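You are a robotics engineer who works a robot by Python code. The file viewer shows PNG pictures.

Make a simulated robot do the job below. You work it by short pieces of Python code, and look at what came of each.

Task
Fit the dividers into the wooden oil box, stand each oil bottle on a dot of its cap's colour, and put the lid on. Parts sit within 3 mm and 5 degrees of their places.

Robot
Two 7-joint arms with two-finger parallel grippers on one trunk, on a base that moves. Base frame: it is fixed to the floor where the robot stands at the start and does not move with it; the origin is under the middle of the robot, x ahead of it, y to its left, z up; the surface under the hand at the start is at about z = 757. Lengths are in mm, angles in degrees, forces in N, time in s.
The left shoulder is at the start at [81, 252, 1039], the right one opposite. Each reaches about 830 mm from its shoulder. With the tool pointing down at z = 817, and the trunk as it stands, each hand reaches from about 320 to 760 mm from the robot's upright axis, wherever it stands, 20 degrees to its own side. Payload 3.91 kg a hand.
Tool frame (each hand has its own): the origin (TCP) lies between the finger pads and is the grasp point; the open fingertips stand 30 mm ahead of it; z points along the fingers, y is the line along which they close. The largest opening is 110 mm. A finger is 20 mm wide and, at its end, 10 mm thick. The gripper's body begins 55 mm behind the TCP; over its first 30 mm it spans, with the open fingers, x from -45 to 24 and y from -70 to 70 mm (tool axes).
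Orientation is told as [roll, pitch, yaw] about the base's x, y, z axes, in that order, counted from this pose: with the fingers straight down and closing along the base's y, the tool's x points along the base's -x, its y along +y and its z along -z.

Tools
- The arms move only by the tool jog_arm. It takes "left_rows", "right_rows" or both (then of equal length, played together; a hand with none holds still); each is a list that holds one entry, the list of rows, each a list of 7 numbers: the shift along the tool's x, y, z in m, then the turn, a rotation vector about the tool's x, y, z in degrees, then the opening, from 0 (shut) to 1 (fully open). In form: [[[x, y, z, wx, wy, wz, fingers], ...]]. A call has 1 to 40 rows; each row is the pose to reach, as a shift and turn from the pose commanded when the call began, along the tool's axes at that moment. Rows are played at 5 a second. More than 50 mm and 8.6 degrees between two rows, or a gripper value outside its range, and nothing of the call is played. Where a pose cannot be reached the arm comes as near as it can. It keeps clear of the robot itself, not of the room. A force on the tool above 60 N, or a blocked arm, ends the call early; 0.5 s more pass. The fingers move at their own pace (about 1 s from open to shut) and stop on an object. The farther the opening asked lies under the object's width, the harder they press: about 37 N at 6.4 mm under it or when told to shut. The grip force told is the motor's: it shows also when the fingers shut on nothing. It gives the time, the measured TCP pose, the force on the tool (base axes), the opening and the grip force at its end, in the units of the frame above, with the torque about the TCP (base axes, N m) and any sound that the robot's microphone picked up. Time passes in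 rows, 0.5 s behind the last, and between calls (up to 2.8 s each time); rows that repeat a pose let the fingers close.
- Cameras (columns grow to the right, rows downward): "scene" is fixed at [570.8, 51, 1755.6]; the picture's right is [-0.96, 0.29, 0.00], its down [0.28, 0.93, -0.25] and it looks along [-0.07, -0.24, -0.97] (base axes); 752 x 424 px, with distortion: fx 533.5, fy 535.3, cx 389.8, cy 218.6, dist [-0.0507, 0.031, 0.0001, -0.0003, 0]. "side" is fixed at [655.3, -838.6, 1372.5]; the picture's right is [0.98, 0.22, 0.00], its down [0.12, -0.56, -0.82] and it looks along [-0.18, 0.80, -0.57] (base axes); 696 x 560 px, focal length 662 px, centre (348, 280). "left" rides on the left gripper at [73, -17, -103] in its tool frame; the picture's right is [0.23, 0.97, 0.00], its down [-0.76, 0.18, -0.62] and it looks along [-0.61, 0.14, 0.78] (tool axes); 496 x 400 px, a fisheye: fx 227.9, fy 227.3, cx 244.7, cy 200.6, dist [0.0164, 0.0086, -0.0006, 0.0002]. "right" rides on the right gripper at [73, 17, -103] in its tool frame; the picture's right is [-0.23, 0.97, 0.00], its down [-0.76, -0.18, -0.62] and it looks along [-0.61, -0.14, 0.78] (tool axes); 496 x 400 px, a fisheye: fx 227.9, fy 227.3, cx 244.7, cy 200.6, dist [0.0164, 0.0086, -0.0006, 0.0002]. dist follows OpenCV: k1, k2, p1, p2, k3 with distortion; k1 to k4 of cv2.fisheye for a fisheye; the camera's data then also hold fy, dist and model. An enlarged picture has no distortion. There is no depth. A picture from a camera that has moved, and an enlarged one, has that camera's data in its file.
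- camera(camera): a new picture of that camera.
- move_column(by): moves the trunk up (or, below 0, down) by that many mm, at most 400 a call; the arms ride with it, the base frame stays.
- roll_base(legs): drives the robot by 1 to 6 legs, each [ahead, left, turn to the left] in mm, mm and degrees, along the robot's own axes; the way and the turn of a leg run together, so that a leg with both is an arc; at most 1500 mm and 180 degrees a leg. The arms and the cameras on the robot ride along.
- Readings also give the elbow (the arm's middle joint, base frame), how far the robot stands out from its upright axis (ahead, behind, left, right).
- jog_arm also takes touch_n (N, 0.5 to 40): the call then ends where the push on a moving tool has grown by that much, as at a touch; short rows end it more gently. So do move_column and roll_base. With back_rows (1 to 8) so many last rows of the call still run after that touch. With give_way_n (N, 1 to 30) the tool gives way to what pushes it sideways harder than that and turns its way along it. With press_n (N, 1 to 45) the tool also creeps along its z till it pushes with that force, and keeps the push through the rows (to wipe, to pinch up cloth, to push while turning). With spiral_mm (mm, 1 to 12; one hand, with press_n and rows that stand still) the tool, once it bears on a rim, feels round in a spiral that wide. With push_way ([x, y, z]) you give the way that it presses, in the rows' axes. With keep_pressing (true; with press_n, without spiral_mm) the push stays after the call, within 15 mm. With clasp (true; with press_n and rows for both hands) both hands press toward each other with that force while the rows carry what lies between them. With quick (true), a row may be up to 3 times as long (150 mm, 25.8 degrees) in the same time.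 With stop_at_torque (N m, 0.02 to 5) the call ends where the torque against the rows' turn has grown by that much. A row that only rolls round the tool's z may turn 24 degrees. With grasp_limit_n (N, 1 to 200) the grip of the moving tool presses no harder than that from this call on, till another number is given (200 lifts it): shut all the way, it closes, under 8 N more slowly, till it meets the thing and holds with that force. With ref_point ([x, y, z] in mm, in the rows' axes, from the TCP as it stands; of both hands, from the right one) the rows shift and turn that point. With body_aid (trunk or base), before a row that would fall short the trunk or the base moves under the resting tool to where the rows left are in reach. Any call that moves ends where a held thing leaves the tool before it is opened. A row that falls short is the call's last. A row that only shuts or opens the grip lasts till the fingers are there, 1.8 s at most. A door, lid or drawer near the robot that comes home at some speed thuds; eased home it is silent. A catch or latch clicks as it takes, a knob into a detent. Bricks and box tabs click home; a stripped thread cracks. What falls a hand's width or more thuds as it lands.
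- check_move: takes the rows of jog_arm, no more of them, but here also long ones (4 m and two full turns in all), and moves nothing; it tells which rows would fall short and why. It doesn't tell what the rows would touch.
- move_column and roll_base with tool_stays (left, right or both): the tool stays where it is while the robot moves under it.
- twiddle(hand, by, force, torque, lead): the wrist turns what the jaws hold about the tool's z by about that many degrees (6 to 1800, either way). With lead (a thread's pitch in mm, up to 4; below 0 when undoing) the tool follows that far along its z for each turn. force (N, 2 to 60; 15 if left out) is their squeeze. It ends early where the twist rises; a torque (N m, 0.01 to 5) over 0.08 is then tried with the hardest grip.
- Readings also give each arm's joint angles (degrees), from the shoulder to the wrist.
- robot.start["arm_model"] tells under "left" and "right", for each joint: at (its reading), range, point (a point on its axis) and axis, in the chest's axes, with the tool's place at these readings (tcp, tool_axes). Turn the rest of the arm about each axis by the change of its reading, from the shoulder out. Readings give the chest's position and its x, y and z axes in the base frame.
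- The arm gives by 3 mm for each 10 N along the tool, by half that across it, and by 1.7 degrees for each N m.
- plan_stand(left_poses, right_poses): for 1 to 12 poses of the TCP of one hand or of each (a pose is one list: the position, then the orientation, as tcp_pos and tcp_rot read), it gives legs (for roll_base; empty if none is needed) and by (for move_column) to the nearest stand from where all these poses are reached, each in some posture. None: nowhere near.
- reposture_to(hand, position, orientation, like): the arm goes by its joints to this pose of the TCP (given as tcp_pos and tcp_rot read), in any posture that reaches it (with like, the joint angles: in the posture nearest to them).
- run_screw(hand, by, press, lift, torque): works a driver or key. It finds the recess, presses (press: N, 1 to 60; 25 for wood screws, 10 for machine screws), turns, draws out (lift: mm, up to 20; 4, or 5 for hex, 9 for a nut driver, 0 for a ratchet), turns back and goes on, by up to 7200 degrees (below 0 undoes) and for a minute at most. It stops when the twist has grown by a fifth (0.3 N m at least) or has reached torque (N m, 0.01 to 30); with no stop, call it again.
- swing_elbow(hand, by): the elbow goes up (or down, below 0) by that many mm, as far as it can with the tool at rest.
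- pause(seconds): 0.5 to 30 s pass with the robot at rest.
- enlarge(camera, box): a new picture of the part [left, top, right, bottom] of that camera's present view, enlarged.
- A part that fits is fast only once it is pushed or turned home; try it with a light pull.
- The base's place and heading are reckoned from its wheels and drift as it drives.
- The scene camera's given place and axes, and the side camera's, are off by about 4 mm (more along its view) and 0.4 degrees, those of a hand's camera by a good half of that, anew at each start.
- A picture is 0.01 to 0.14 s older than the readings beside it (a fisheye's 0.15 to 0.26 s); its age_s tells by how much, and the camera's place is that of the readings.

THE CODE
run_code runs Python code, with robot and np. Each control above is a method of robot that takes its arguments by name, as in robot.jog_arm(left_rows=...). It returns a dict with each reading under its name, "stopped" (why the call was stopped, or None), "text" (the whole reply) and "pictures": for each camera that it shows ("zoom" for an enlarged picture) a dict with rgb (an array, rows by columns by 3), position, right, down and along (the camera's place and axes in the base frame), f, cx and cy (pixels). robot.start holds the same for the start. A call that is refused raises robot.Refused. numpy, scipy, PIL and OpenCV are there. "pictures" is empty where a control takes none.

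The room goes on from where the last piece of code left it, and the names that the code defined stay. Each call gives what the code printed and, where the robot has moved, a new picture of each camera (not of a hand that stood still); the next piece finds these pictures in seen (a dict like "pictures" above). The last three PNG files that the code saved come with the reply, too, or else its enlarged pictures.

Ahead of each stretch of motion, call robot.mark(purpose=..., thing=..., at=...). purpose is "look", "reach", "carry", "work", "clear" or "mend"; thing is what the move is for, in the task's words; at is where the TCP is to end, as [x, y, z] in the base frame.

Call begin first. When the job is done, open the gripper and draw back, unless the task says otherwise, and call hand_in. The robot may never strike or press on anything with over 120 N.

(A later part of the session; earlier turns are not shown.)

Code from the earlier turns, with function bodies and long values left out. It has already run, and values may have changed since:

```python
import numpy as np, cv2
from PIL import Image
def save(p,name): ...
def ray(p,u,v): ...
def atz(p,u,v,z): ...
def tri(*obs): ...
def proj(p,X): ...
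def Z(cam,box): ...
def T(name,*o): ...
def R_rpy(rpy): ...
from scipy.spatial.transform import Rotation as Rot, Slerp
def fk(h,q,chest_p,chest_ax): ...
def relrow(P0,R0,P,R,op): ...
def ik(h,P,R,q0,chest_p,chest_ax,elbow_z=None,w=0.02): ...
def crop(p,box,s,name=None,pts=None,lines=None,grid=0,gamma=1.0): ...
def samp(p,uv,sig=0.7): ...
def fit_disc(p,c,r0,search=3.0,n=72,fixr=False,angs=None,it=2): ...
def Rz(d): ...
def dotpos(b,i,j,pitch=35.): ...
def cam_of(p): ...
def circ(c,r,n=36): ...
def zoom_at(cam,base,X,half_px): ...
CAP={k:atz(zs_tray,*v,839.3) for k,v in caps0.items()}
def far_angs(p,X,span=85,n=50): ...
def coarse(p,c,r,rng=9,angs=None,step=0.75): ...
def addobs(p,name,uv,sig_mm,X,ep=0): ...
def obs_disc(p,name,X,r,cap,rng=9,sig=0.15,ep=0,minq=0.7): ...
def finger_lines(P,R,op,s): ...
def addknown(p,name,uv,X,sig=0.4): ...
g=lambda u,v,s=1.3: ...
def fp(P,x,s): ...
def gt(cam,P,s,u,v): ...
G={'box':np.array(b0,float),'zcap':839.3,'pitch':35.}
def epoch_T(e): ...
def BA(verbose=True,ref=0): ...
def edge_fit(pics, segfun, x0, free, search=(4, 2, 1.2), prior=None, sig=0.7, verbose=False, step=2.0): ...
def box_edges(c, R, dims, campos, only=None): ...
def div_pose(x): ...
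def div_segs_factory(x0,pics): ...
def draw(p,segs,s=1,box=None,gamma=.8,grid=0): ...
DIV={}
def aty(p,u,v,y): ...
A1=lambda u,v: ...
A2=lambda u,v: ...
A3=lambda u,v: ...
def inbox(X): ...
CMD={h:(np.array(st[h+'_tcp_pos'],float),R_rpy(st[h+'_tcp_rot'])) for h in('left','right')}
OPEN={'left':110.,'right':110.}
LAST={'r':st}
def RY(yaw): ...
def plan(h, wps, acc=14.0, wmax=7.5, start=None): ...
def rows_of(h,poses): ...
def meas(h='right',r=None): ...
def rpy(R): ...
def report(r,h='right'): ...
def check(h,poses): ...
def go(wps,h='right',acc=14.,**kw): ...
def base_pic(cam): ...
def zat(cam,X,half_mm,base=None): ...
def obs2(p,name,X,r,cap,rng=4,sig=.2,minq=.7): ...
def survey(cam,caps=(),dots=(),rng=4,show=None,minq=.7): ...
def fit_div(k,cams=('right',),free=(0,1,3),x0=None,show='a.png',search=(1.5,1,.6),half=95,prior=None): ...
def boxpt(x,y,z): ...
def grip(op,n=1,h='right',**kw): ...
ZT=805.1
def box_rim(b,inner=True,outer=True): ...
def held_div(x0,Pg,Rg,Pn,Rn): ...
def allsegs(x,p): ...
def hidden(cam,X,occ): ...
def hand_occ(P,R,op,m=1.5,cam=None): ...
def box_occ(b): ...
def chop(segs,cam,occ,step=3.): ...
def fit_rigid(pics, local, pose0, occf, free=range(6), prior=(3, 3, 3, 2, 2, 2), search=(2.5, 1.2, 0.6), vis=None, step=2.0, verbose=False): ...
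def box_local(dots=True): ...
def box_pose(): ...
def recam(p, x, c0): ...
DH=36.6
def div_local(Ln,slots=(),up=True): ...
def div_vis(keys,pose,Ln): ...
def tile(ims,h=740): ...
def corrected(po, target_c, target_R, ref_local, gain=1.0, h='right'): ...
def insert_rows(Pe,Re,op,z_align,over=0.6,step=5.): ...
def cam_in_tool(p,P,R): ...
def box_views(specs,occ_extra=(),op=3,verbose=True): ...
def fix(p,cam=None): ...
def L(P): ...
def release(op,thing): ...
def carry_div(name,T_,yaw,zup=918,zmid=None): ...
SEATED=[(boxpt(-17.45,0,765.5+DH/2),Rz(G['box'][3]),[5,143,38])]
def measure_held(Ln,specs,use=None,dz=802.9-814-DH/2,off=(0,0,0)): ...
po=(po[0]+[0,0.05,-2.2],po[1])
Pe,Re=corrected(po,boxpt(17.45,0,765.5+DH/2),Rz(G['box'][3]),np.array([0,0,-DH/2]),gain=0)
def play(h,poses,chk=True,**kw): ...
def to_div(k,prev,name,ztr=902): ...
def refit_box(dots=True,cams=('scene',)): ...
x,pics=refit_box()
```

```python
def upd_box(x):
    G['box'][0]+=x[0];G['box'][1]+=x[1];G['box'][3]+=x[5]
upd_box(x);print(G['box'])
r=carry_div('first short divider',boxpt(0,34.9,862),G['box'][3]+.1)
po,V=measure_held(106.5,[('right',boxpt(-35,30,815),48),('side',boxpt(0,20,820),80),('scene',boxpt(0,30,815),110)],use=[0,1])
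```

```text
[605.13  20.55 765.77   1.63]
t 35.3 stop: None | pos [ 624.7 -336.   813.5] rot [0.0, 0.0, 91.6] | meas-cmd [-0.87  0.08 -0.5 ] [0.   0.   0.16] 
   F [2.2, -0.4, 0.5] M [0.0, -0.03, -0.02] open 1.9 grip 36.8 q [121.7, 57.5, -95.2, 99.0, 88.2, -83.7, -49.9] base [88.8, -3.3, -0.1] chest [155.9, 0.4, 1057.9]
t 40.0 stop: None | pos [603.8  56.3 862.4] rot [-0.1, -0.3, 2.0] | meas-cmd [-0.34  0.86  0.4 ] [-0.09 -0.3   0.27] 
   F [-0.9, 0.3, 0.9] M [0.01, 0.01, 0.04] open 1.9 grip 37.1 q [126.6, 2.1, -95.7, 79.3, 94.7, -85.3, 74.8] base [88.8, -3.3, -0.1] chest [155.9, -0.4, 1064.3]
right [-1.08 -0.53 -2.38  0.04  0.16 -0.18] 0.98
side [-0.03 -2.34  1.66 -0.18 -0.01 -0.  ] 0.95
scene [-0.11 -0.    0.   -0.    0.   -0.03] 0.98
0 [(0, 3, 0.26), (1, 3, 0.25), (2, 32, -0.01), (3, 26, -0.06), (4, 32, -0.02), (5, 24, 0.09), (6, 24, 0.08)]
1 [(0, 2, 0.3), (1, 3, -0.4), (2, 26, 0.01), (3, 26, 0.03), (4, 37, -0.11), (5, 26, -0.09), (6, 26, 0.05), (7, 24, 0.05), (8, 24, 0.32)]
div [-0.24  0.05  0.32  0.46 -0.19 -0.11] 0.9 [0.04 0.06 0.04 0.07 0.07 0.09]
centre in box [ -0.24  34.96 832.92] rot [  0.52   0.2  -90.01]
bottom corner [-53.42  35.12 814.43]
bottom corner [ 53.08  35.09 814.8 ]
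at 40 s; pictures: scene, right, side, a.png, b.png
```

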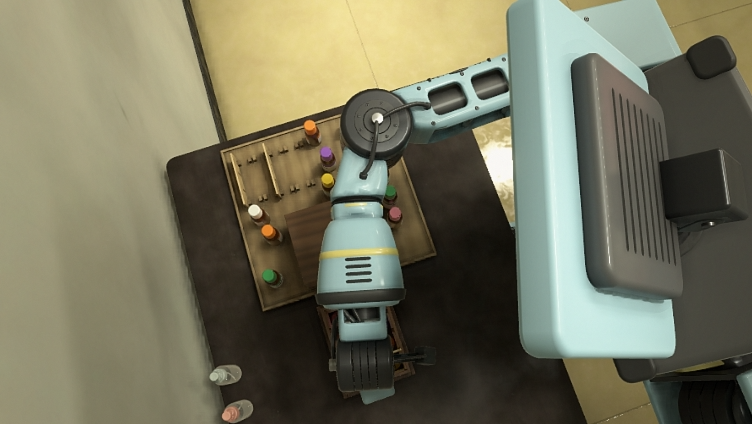

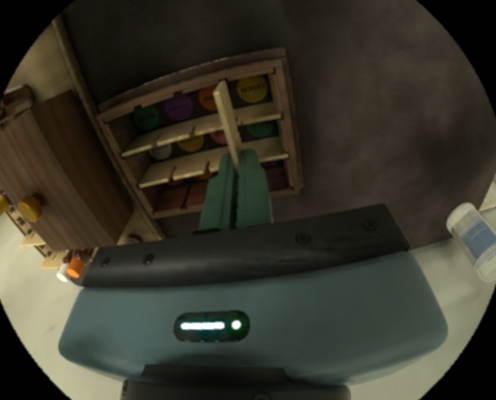

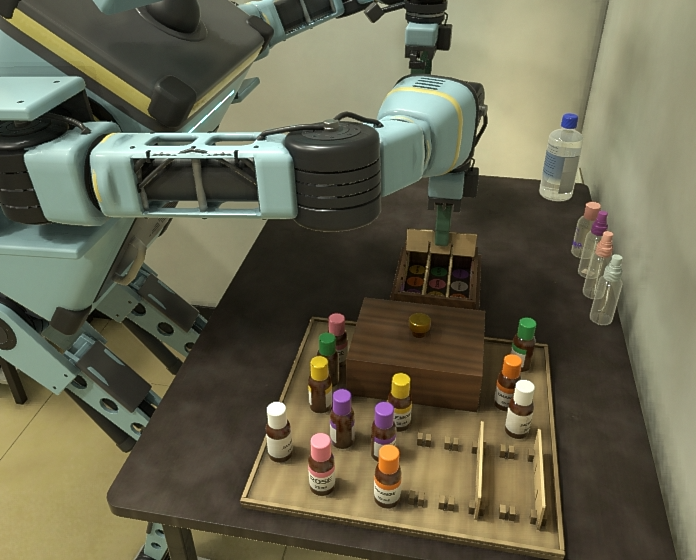

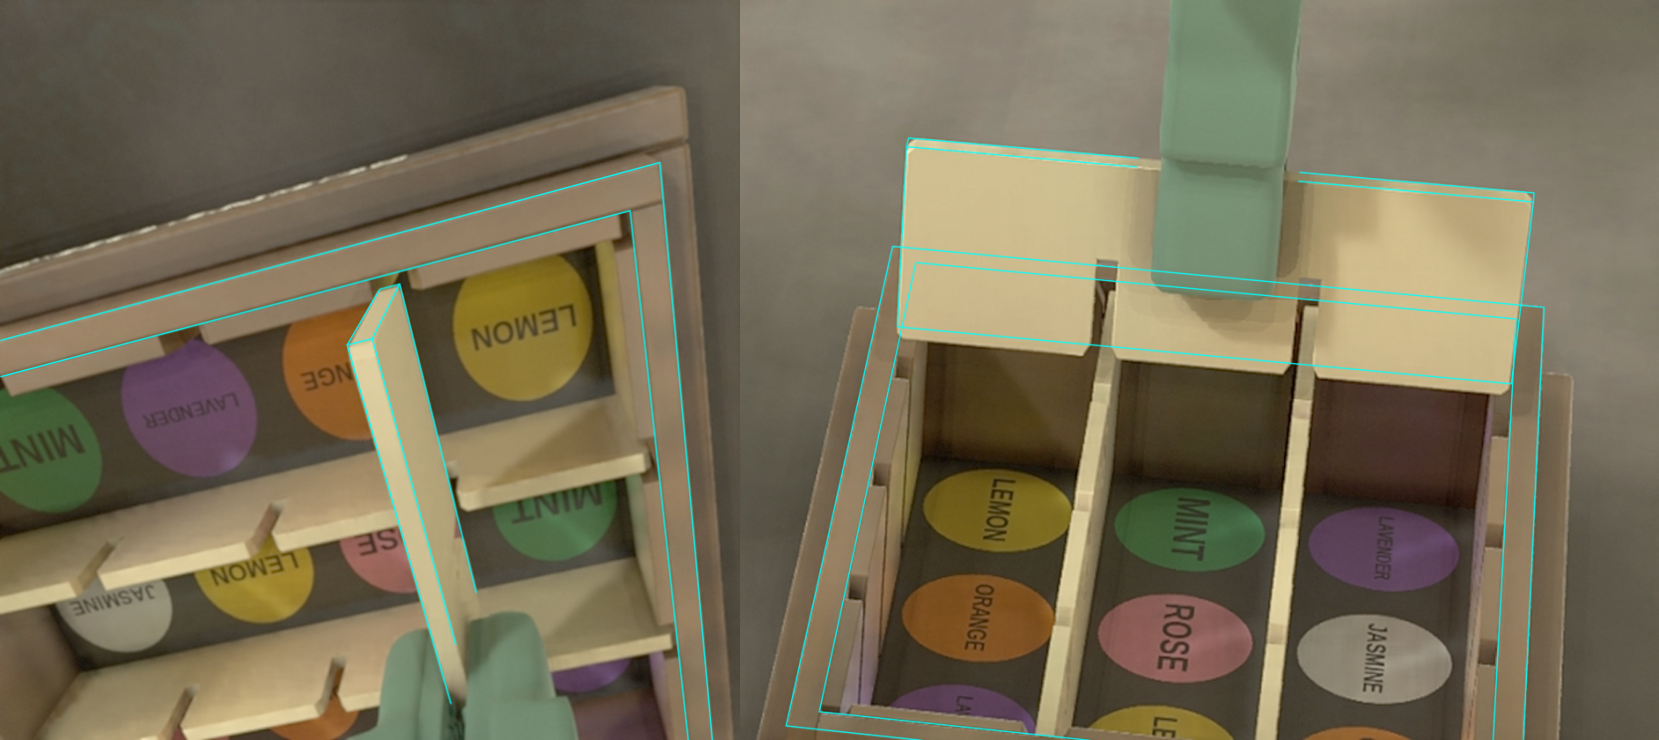

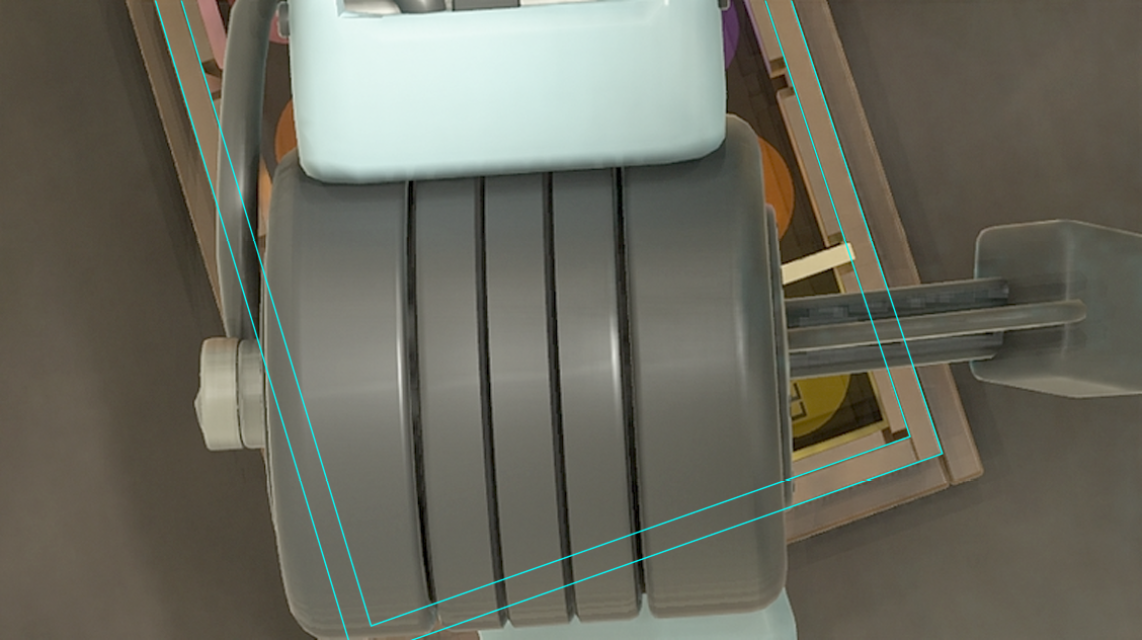

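```python
Rsh=lambda:Rz(G['box'][3]-90)
Pe,Re=corrected(po,boxpt(0,34.9,765.5+DH/2+.3),Rsh(),np.array([0,0,-DH/2]),gain=0.4)
print(Pe,rpy(Re))
robot.mark(purpose='carry',thing='first short divider into its grooves',at=L(Pe))
r=play('right',insert_rows(Pe,Re,0,858),touch_n=4)
```

```text
[604.37  55.39 813.18] [-0.18  0.08  1.73]
t 42.6 stop: None | pos [603.3  56.  814.9] rot [0.0, -0.2, 2.0] | meas-cmd [-1.07  0.61  2.32] [ 0.19 -0.27  0.27] 
   F [0.8, 1.1, 2.6] M [0.02, 0.09, -0.07] open 1.9 grip 37.2 q [122.1, 1.9, -97.9, 78.7, 90.8, -82.1, 74.8] base [88.8, -3.3, -0.1] chest [155.9, -0.3, 1064.3]
at 43 s; pictures: scene, right, side
```

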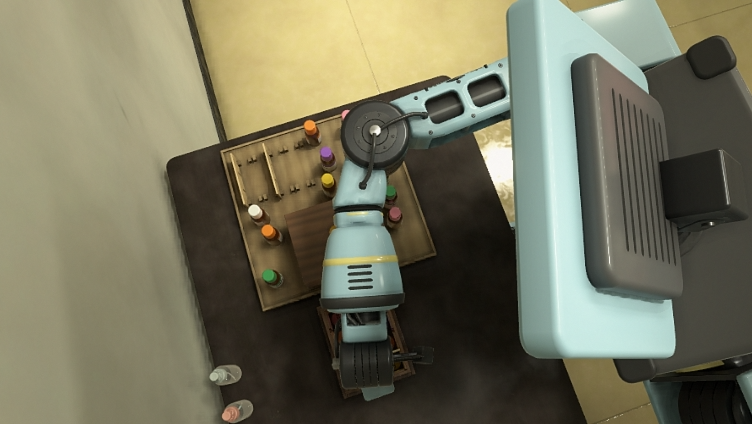

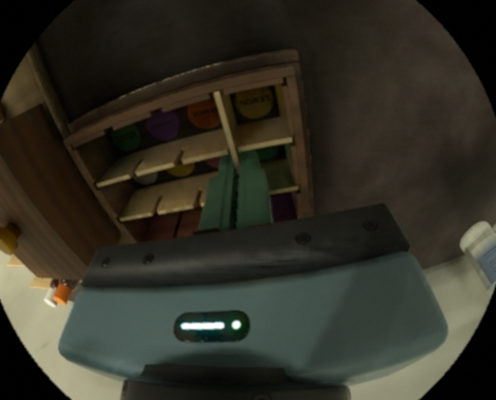

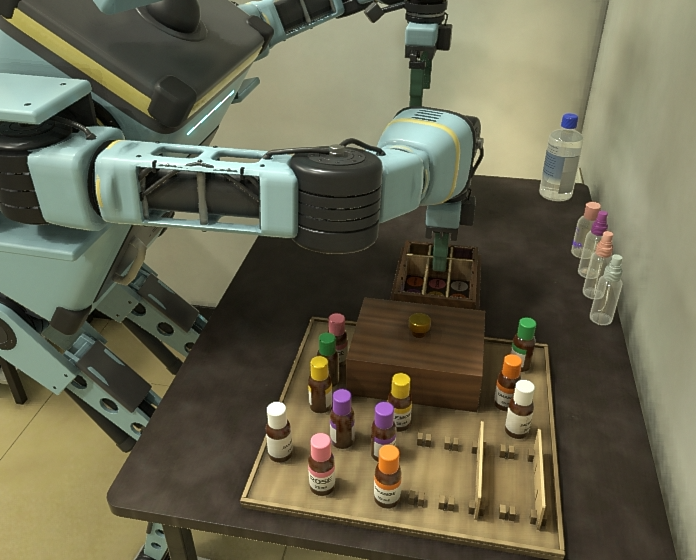

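```python
def remeasure_div(k,cams=('scene','side')):
    x0=DIV[k].copy();c=x0[:3]-[0,0,20]
    pics=[fix(zat(cam,c,130 if cam=='scene' else 85)) for cam in cams]
    best=None
    for dx in(-3,-1.5,0,1.5):
        y0=x0.copy();y0[0]+=dx
        x,q,sd=edge_fit(pics,div_segs_factory(y0,pics),y0,[0,1,3,7],search=(1.2,.8),prior=[2,2,2,2])
        if best is None or q>best[1]: best=(x,q)
    x,q=best;print(k,x,q,'moved',(x-x0)[[0,1,3]]);DIV[k]=x
    return [draw(p,div_segs_factory(x,pics)(x,p),1) for p in pics]
def remeasure_caps(ks,cams=('scene','side'),rng=5,zc=None):
    out={}
    B={c:base_pic(c) for c in cams}
    for k in ks:
        X=G['X'][k].copy();res=[]
        for c in cams:
            q=fix(zat(c,X,60,B[c]));an=far_angs(q,X,100);o=fit_disc(q,coarse(q,X,10.4,rng,an,step=.5),10.4,1.2,angs=an,it=3,fixr=True)
            if o is not None and o[2]>.7: res.append(o[0])
        if res:
            G['X'][k]=np.mean(res,0);print(k,G['X'][k],'moved',[(r_-X)[:2].round(1).tolist() for r_ in res])
        else: print(k,'not seen')
ims=remeasure_div('S2')+remeasure_div('S3')
remeasure_caps(CAP.keys())
Image.fromarray(tile(ims,330)).save('a.png')
Image.fromarray(tile([crop(zat('side',boxpt(0,10,800),70),[0,0,700,560],1.3,gamma=.7),crop(zat('right',boxpt(-20,30,800),45),[0,0,700,560],1.5,gamma=.7)])).save('b.png')
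```

```text
S2 [ 687.84 -334.72  802.9     1.19  106.5     3.     36.6     0.1 ] 0.93 moved [-1.61 -0.28 -0.17]
S3 [ 751.75 -333.61  802.9     1.22  106.5     3.     36.6     0.49] 0.94 moved [-1.63 -0.45 -0.16]
white1 [ 461.48 -345.51  839.61] moved [[-1.7, 0.5]]
pink1 [ 520.26 -379.74  839.6 ] moved [[-1.8, 0.1]]
orange1 [ 593.01 -380.48  839.61] moved [[-1.6, 0.0], [-1.8, -0.0]]
purple1 [ 527.74 -310.83  839.59] moved [[-1.5, 0.1]]
purple2 [ 577.99 -320.61  839.58] moved [[-1.5, 0.1], [-1.6, -0.1]]
yellow1 [ 488.62 -261.21  839.59] moved [[-1.4, 0.3]]
yellow2 [ 589.01 -270.42  839.6 ] moved [[-1.4, -0.0], [-1.4, -0.0]]
green1 [ 487.16 -215.28  839.59] moved [[-1.2, 0.3]]
pink2 [ 490.08 -174.34  839.6 ] moved [[-1.0, 0.3], [-1.2, 0.4]]
white2 [ 729.74 -251.93  839.6 ] moved [[-1.3, -0.4], [-1.4, -0.4]]
orange2 [ 715.63 -209.39  839.58] moved [[-1.3, -0.4], [-1.3, -0.5]]
green2 [ 733.26 -131.77  839.59] moved [[-0.9, -0.5], [-1.0, -0.5]]
at 43 s; pictures: a.png, b.png
```

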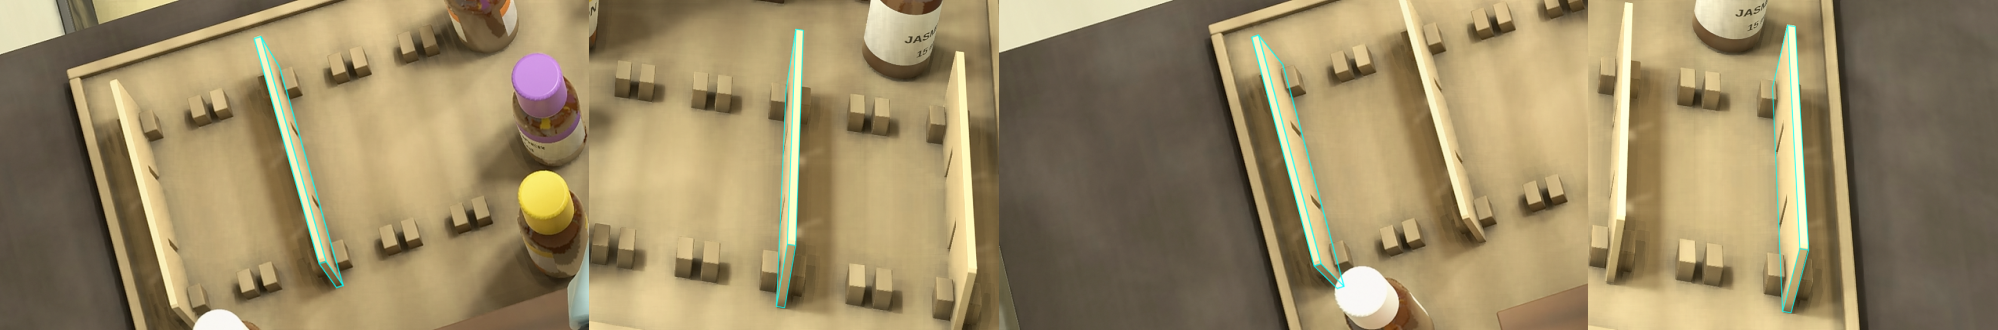

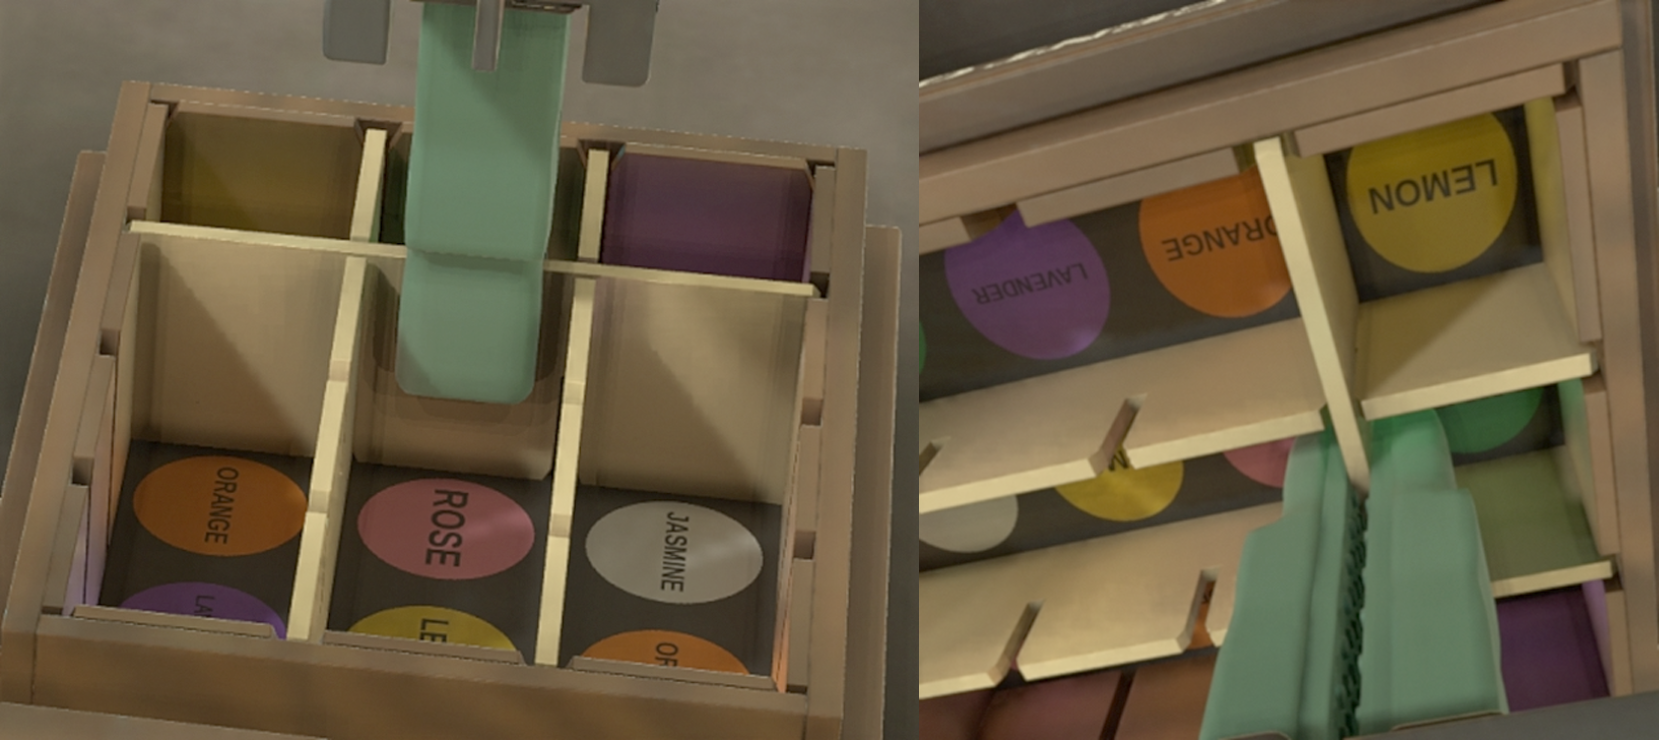

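```python
SEATED.append((boxpt(0,34.9,765.5+DH/2),Rsh(),[5,108,38]))
DIV['S2'][0]+=.6
r=to_div('S2','first short divider','second short divider')
def inhand_div(Ln=106.5,show='a.png'):
    Pn,Rn=CMD['right'];Rd=np.stack([-Rn[:,1],-Rn[:,0],-Rn[:,2]],1)
    if np.linalg.det(Rd)<0: Rd[:,0]*=-1
    pd_=(Pn+[0,0,802.9-814-DH/2-1.5],Rd);p=fix(zat('right',Pn+Rn@[32,0,25],42));keys,loc=div_local(Ln)
    po,x,q,sd,fn=fit_rigid([p],loc,pd_,lambda p:hand_occ(Pn,Rn,OPEN['right'],cam='right'),vis=div_vis(keys,pd_,Ln),search=(2,1,.5),step=1.5,prior=(3,3,.3,.05,.3,.5))
    print('in hand',x,q,sd)
    Image.fromarray(draw(p,list(fn(p)),1.6,gamma=.7)).save(show);return x
xo=inhand_div()
x,pics=refit_box()
```

```text
22 every row is in reach
t 43.2 stop: None | pos [603.8  54.6 813. ] rot [0.0, -0.2, 2.0] | meas-cmd [-0.57 -0.79  0.42] [ 0.19 -0.27  0.27] 
   F [-0.1, -0.7, 0.6] M [0.01, 0.02, 0.0] open 13.0 grip 0.0 q [121.9, 2.1, -98.0, 78.9, 90.7, -82.0, 74.9] base [88.8, -3.3, -0.1] chest [156.0, -0.4, 1064.3]
t 47.9 stop: None | pos [ 686.7 -335.3  813.5] rot [0.0, 0.1, 90.9] | meas-cmd [-1.74 -0.58 -0.5 ] [-0.1  -0.   -0.29] 
   F [0.6, -0.4, -0.4] M [-0.01, -0.02, 0.01] open 13.0 grip 0.0 q [119.9, 47.5, -94.5, 80.8, 89.1, -83.4, -57.5] base [88.8, -3.3, -0.1] chest [156.0, -0.3, 1064.2]
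in hand [ 1.29 -0.85 -0.27  0.02  0.22  0.41] 0.99 [0.11 0.12 0.71 0.07 0.09 0.07]
box shift [-0.04  0.06  0.05] 0.93
at 48 s; pictures: scene, right, side, a.png
```

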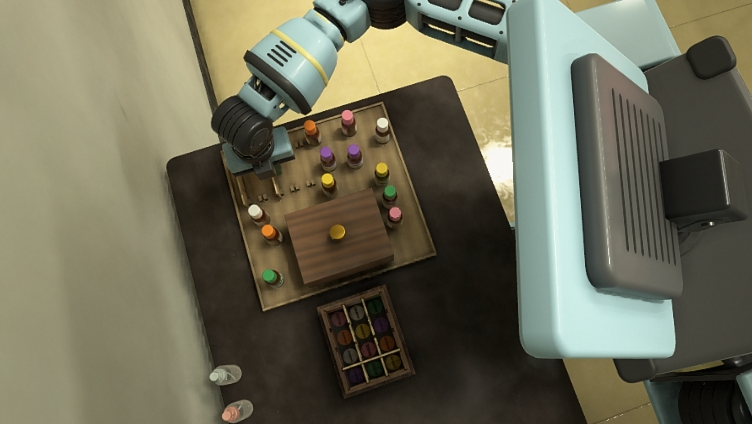

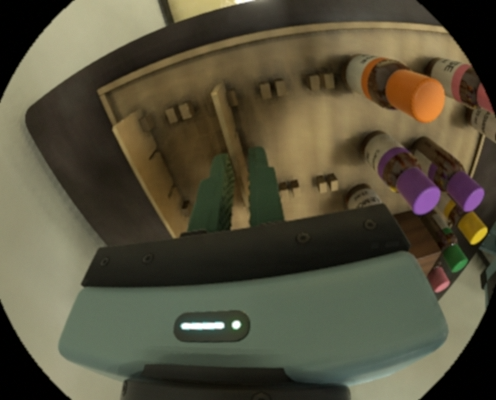

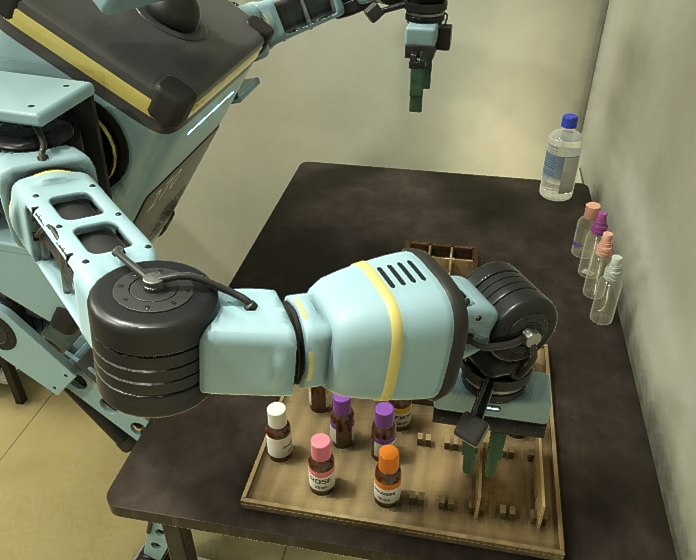

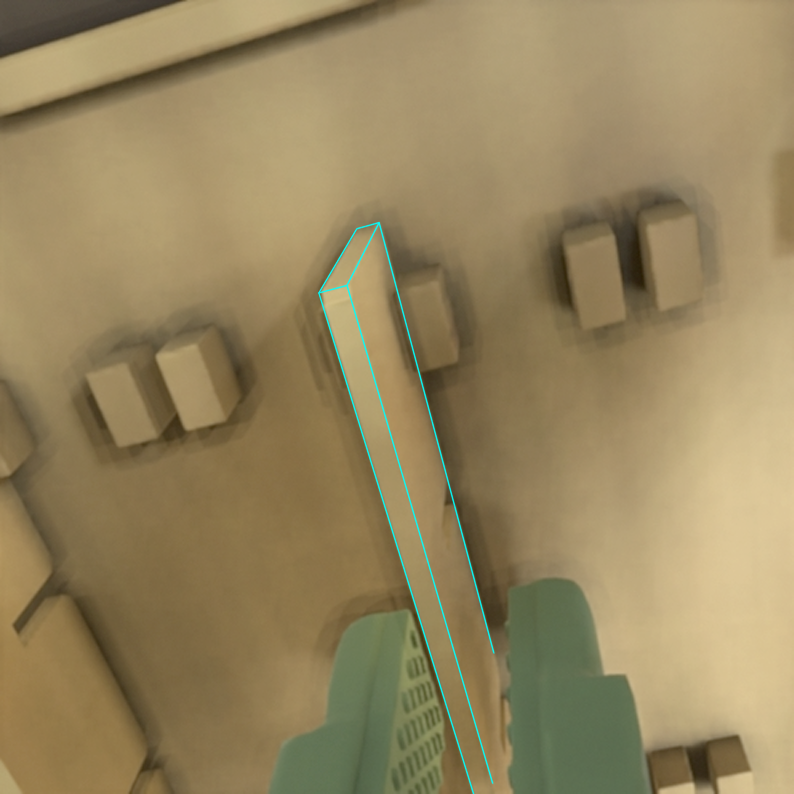

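```python
def carry_div(name,T_,yaw,xo,zup=918):
    P,R=CMD['right'];P=P+[xo[0],xo[1]*.7,0];R=Rz(xo[5]*.6)@R
    robot.mark(purpose='reach',thing=name,at=L(P))
    r=play('right',[(P,R,9.),(P,R,0.),(P,R,0.)],chk=False)
    assert 0.5<r['right_opening']<4.5
    robot.mark(purpose='carry',thing=name,at=L(T_))
    return go([dict(p=[P[0],P[1],P[2]+18],v=9,r=0.1),dict(p=[P[0],P[1],zup],r=22,v=35),dict(p=[T_[0],T_[1],zup],yaw=yaw,r=30),dict(p=T_,v=25)],acc=10)
r=carry_div('second short divider',boxpt(0,0,862),G['box'][3]+.1,xo)
po,V=measure_held(106.5,[('right',boxpt(-35,-5,815),48),('side',boxpt(0,-5,820),80)])
```

```text
t 48.6 stop: None | pos [ 689.7 -334.7  813.3] rot [0.1, 0.2, 91.4] | meas-cmd [-0.04  0.61 -0.7 ] [-0.2   0.1  -0.04] 
   F [-0.9, -0.5, 0.2] M [0.01, 0.03, -0.03] open 2.0 grip 37.0 q [119.9, 47.4, -94.4, 80.5, 89.2, -83.5, -58.1] base [88.8, -3.3, -0.1] chest [155.9, -0.4, 1064.2]
t 53.5 stop: None | pos [606.9  21.7 861.2] rot [0.3, -0.1, 1.8] | meas-cmd [ 1.77  1.15 -0.8 ] [ 0.3  -0.09  0.07] 
   F [0.1, 1.4, -0.2] M [-0.01, 0.0, 0.0] open 1.7 grip 36.6 q [125.1, 8.1, -95.2, 84.4, 93.3, -85.3, 74.1] base [88.8, -3.3, -0.1] chest [153.9, -0.4, 1071.5]
right [ 1.2   0.34 -1.   -0.74  0.55 -0.2 ] 0.79
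side [-0.07 -2.34  1.77 -0.08  0.03  0.05] 0.96
0 [(0, 2, -0.03), (1, 2, 0.1), (2, 31, 0.01), (3, 26, -0.05), (4, 33, 0.06), (5, 14, -0.05), (6, 18, -0.14)]
1 [(1, 2, 0.03), (2, 26, 0.02), (3, 26, -0.19), (4, 30, 0.06), (5, 26, -0.01), (6, 26, 0.12), (7, 24, -0.26), (8, 24, 0.09)]
div [ 0.29 -0.39 -0.12  1.08 -0.09  0.11] 0.9 [0.04 0.06 0.04 0.07 0.07 0.09]
centre in box [  0.28  -0.4  832.48] rot [  0.94   0.75 -89.79]
bottom corner [-52.93  -0.25 814.07]
bottom corner [ 53.57   0.14 814.3 ]
at 53 s; pictures: scene, right, side, a.png
```

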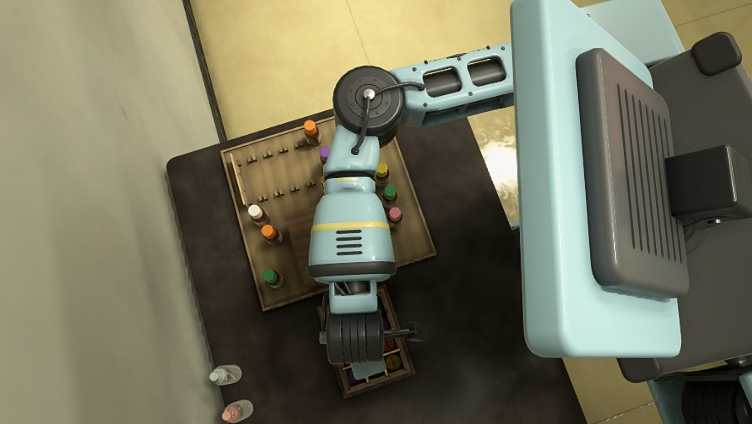

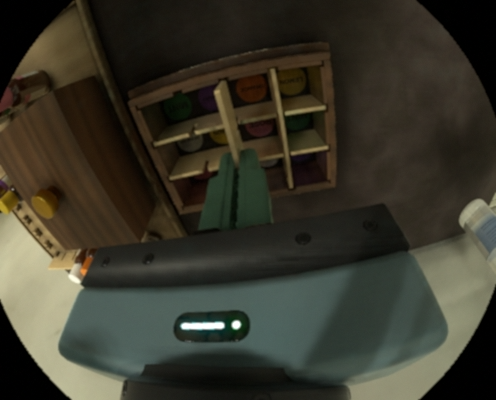

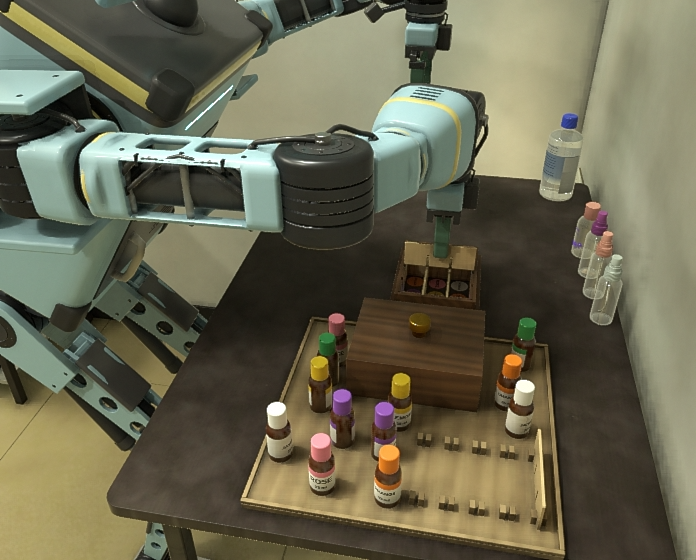

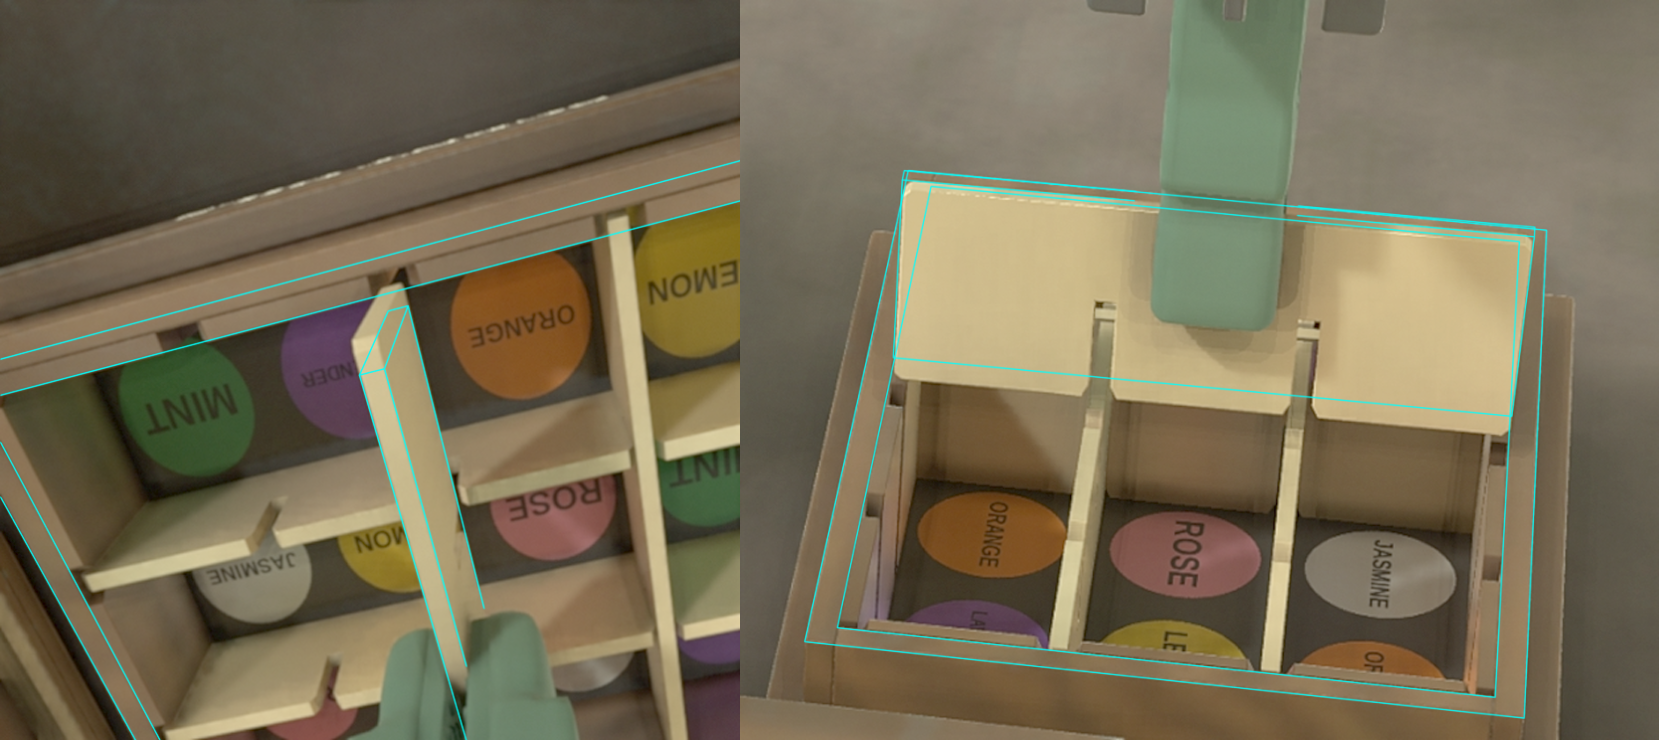

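```python
DH=38.
def box_local(dots=True):
    S=[]
    for hx,hy in((53.85,71.2),(58.65,76.1)):
        c=[[-hx,-hy],[hx,-hy],[hx,hy],[-hx,hy]]
        for i in range(4): S.append([[*c[k%4],0] for k in(i,i+1)])
    if dots:
        for i in range(3):
            for j in range(4):
                C=circ([(i-1)*G['pitch'],(j-1.5)*G['pitch'],G['box'][2]-ZT],13.55,20);S+=[[a,b] for a,b in zip(C[:-1],C[1:])]
    return S
def multi(pics,loc,pose0,occf,starts,**kw):
    best=None
    for s in starts:
        s=np.array(s,float);o=list(fit_rigid(pics,loc,(pose0[0]+s,pose0[1]),occf,**kw));o[1]=o[1]+np.r_[s,0,0,0]
        if best is None or o[2]>best[2]: best=o
    return best
def box_views(specs,occ_extra=(),op=3,verbose=True):
    Pn,Rn=CMD['right'];out=[]
    for cam,X,half in specs:
        p=fix(zat(cam,X,half));occf=lambda p:hand_occ(Pn,Rn,op,cam=p['cam'])+box_occ(G['box'])+list(occ_extra)
        if cam=='right':
            po,x,q,sd,fn=multi([p],box_local(),box_pose(),occf,[(a,b,-1.5) for a in(-2,0,2) for b in(-1.5,0,1.5)],prior=(1,1,1,.1,.1,.2),search=(1.2,.8,.5))
        else:
            po,x,q,sd,fn=fit_rigid([p],box_local(),box_pose(),occf,free=(0,1,5),prior=(1,1,1,.15,.15,.3),search=(1.5,1,.5))
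        if verbose: print(cam,x,q)
        out.append(recam(p,x,box_pose()[0]))
    return out
def measure_held(Ln,specs,use=None):
    Pn,Rn=CMD['right'];Rd=np.stack([-Rn[:,1],-Rn[:,0],-Rn[:,2]],1)
    if np.linalg.det(Rd)<0: Rd[:,0]*=-1
    pd_=(Pn+[0,0,802.9-814-DH/2],Rd)
    V=box_views(specs,SEATED+[(pd_[0],pd_[1],[7,Ln+4,44])])
    keys,loc=div_local(Ln);U=V if use is None else [V[i] for i in use]
    po,x,q,sd,fn=multi(U,loc,pd_,lambda p:hand_occ(Pn,Rn,3,cam=p['cam']),[(a,b,c) for a in(-1,1) for b in(-1,1) for c in(-2,0,1.5)],vis=div_vis(keys,pd_,Ln),search=(1.4,.9,.5),step=1.5)
    print('div',x,q,sd);print('centre in box',inbox(po[0]),'rot',np.degrees(Rot.from_matrix(Rz(90-G['box'][3])@po[1]).as_rotvec()))
    for s in(-1,1): print('bottom corner',inbox(po[0]+po[1]@[0,s*Ln/2,-DH/2]))
    Image.fromarray(tile([draw(p,list(fn(p))+box_rim(G['box']),1.5,gamma=.6) for p in V[:2]])).save('a.png')
    return po,V
po,V=measure_held(106.5,[('right',boxpt(-30,0,815),65),('side',boxpt(0,-5,820),80)])
```

```text
right [-1.62 -0.82 -1.95 -0.27 -0.05 -0.19] 0.98
side [-0.27  0.17  0.    0.    0.   -0.02] 0.9
div [ 0.42  0.51 -0.52  0.46 -0.16  0.03] 0.95 [0.03 0.06 0.04 0.07 0.07 0.08]
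centre in box [  0.44   0.5  831.38] rot [0.18 0.46 0.13]
bottom corner [-52.75   0.53 812.22]
bottom corner [ 53.74   0.77 812.54]
at 53 s; pictures: a.png
```

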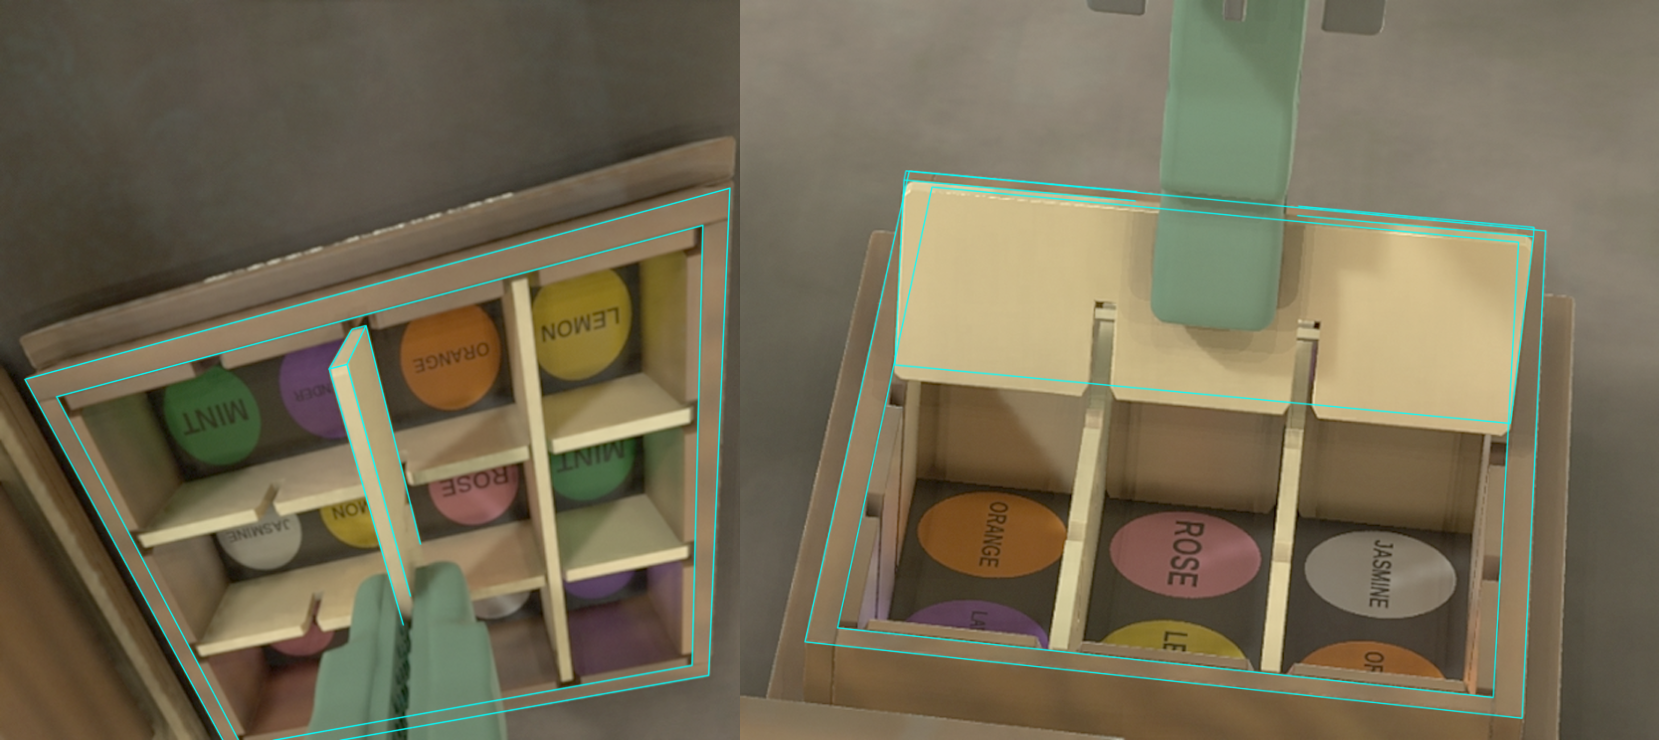

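```python
Pe,Re=corrected(po,boxpt(0,0,765.5+DH/2),Rsh(),np.array([0,0,-DH/2]),gain=0.4);Pe[2]=814.6
print(Pe,rpy(Re))
robot.mark(purpose='carry',thing='second short divider into its grooves',at=L(Pe))
r=play('right',insert_rows(Pe,Re,0,859),touch_n=4)
Image.fromarray(tile([crop(zat('side',boxpt(0,0,800),70),[0,0,700,560],1.3,gamma=.7),crop(zat('right',boxpt(-20,0,800),45),[0,0,700,560],1.5,gamma=.7)])).save('b.png')
ims=remeasure_div('S3')
```

```text
[604.71  20.05 814.6 ] [-0.18  0.07  1.68]
t 55.1 stop: stopped in row 6 (right hand): the force on the tool changed by as much as was asked; the commanded pose now lies on the row's line, as far along as the tool got | pos [604.1  20.6 853.7] rot [-0.1, 0.1, 1.6] | meas-cmd [-0.61  0.55 39.7 ] [ 0.08  0.03 -0.08] 
   F [-0.2, 0.5, 0.4] M [0.01, -0.01, 0.04] open 1.7 grip 37.2 q [124.3, 8.1, -95.5, 84.6, 92.5, -85.1, 74.6] base [88.8, -3.3, -0.1] chest [153.9, -0.4, 1071.5]
   CMD now [604.71  20.05 853.7 ]
S3 [ 751.91 -333.63  802.9     1.23  106.5     3.     36.6     0.42] 0.92 moved [ 0.17 -0.02  0.01]
at 55 s; pictures: scene, right, side, b.png
```

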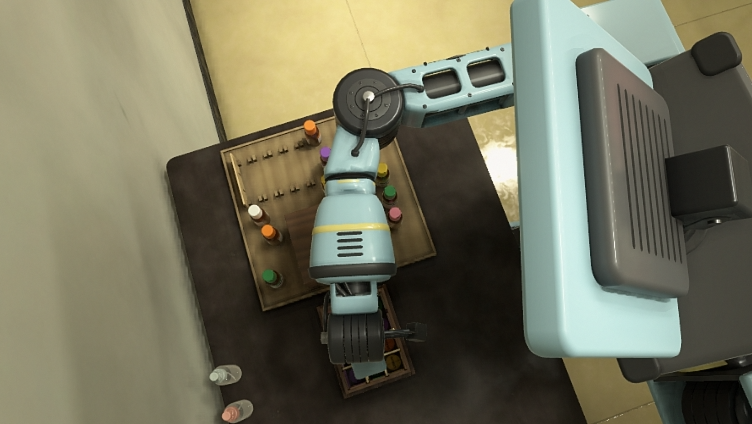

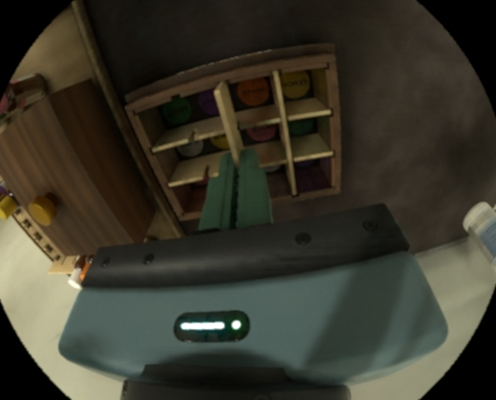

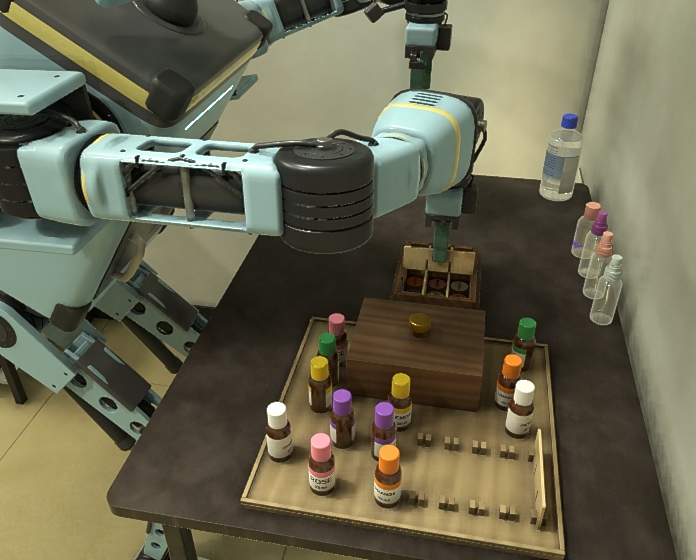

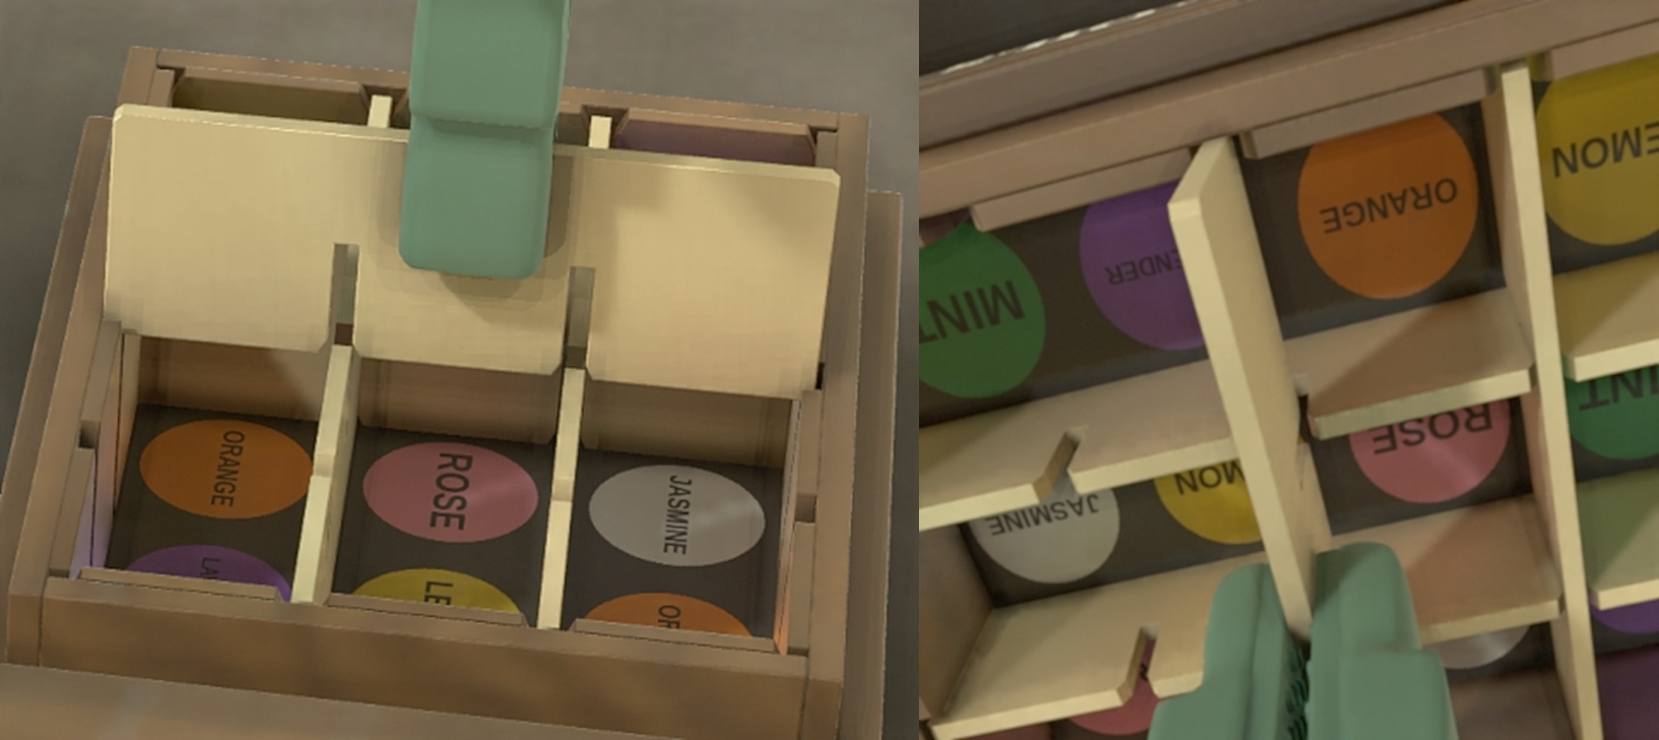

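```python
a=fix(zat('side',boxpt(-45,0,808),25));b=fix(zat('side',boxpt(45,0,808),25));c=fix(zat('right',boxpt(-52,0,806),16))
Image.fromarray(tile([draw(p,[],1.3,gamma=.7,grid=40) for p in(a,b)],700)).save('a.png')
Image.fromarray(draw(c,[],2,gamma=.7,grid=40)).save('b.png')
po,V=measure_held(106.5,[('right',boxpt(-30,0,812),65),('side',boxpt(0,-5,815),80)])
import shutil;shutil.copy('a.png','c.png')
Image.fromarray(tile([draw(p,[],1.3,gamma=.7,grid=40) for p in(a,b)],700)).save('a.png')
```

```text
right [-0.83 -0.41 -1.75 -0.19 -0.05  0.05] 0.99
side [-0.23 -0.09  0.    0.    0.   -0.11] 0.87
div [-0.18  0.01 -1.61  0.58 -0.28 -0.07] 0.96 [0.03 0.06 0.04 0.08 0.07 0.08]
centre in box [ -0.61  -0.47 821.99] rot [ 0.22  0.38 -0.03]
bottom corner [-53.79  -0.32 802.78]
bottom corner [ 52.71  -0.37 803.2 ]
at 55 s; pictures: b.png, c.png, a.png
```

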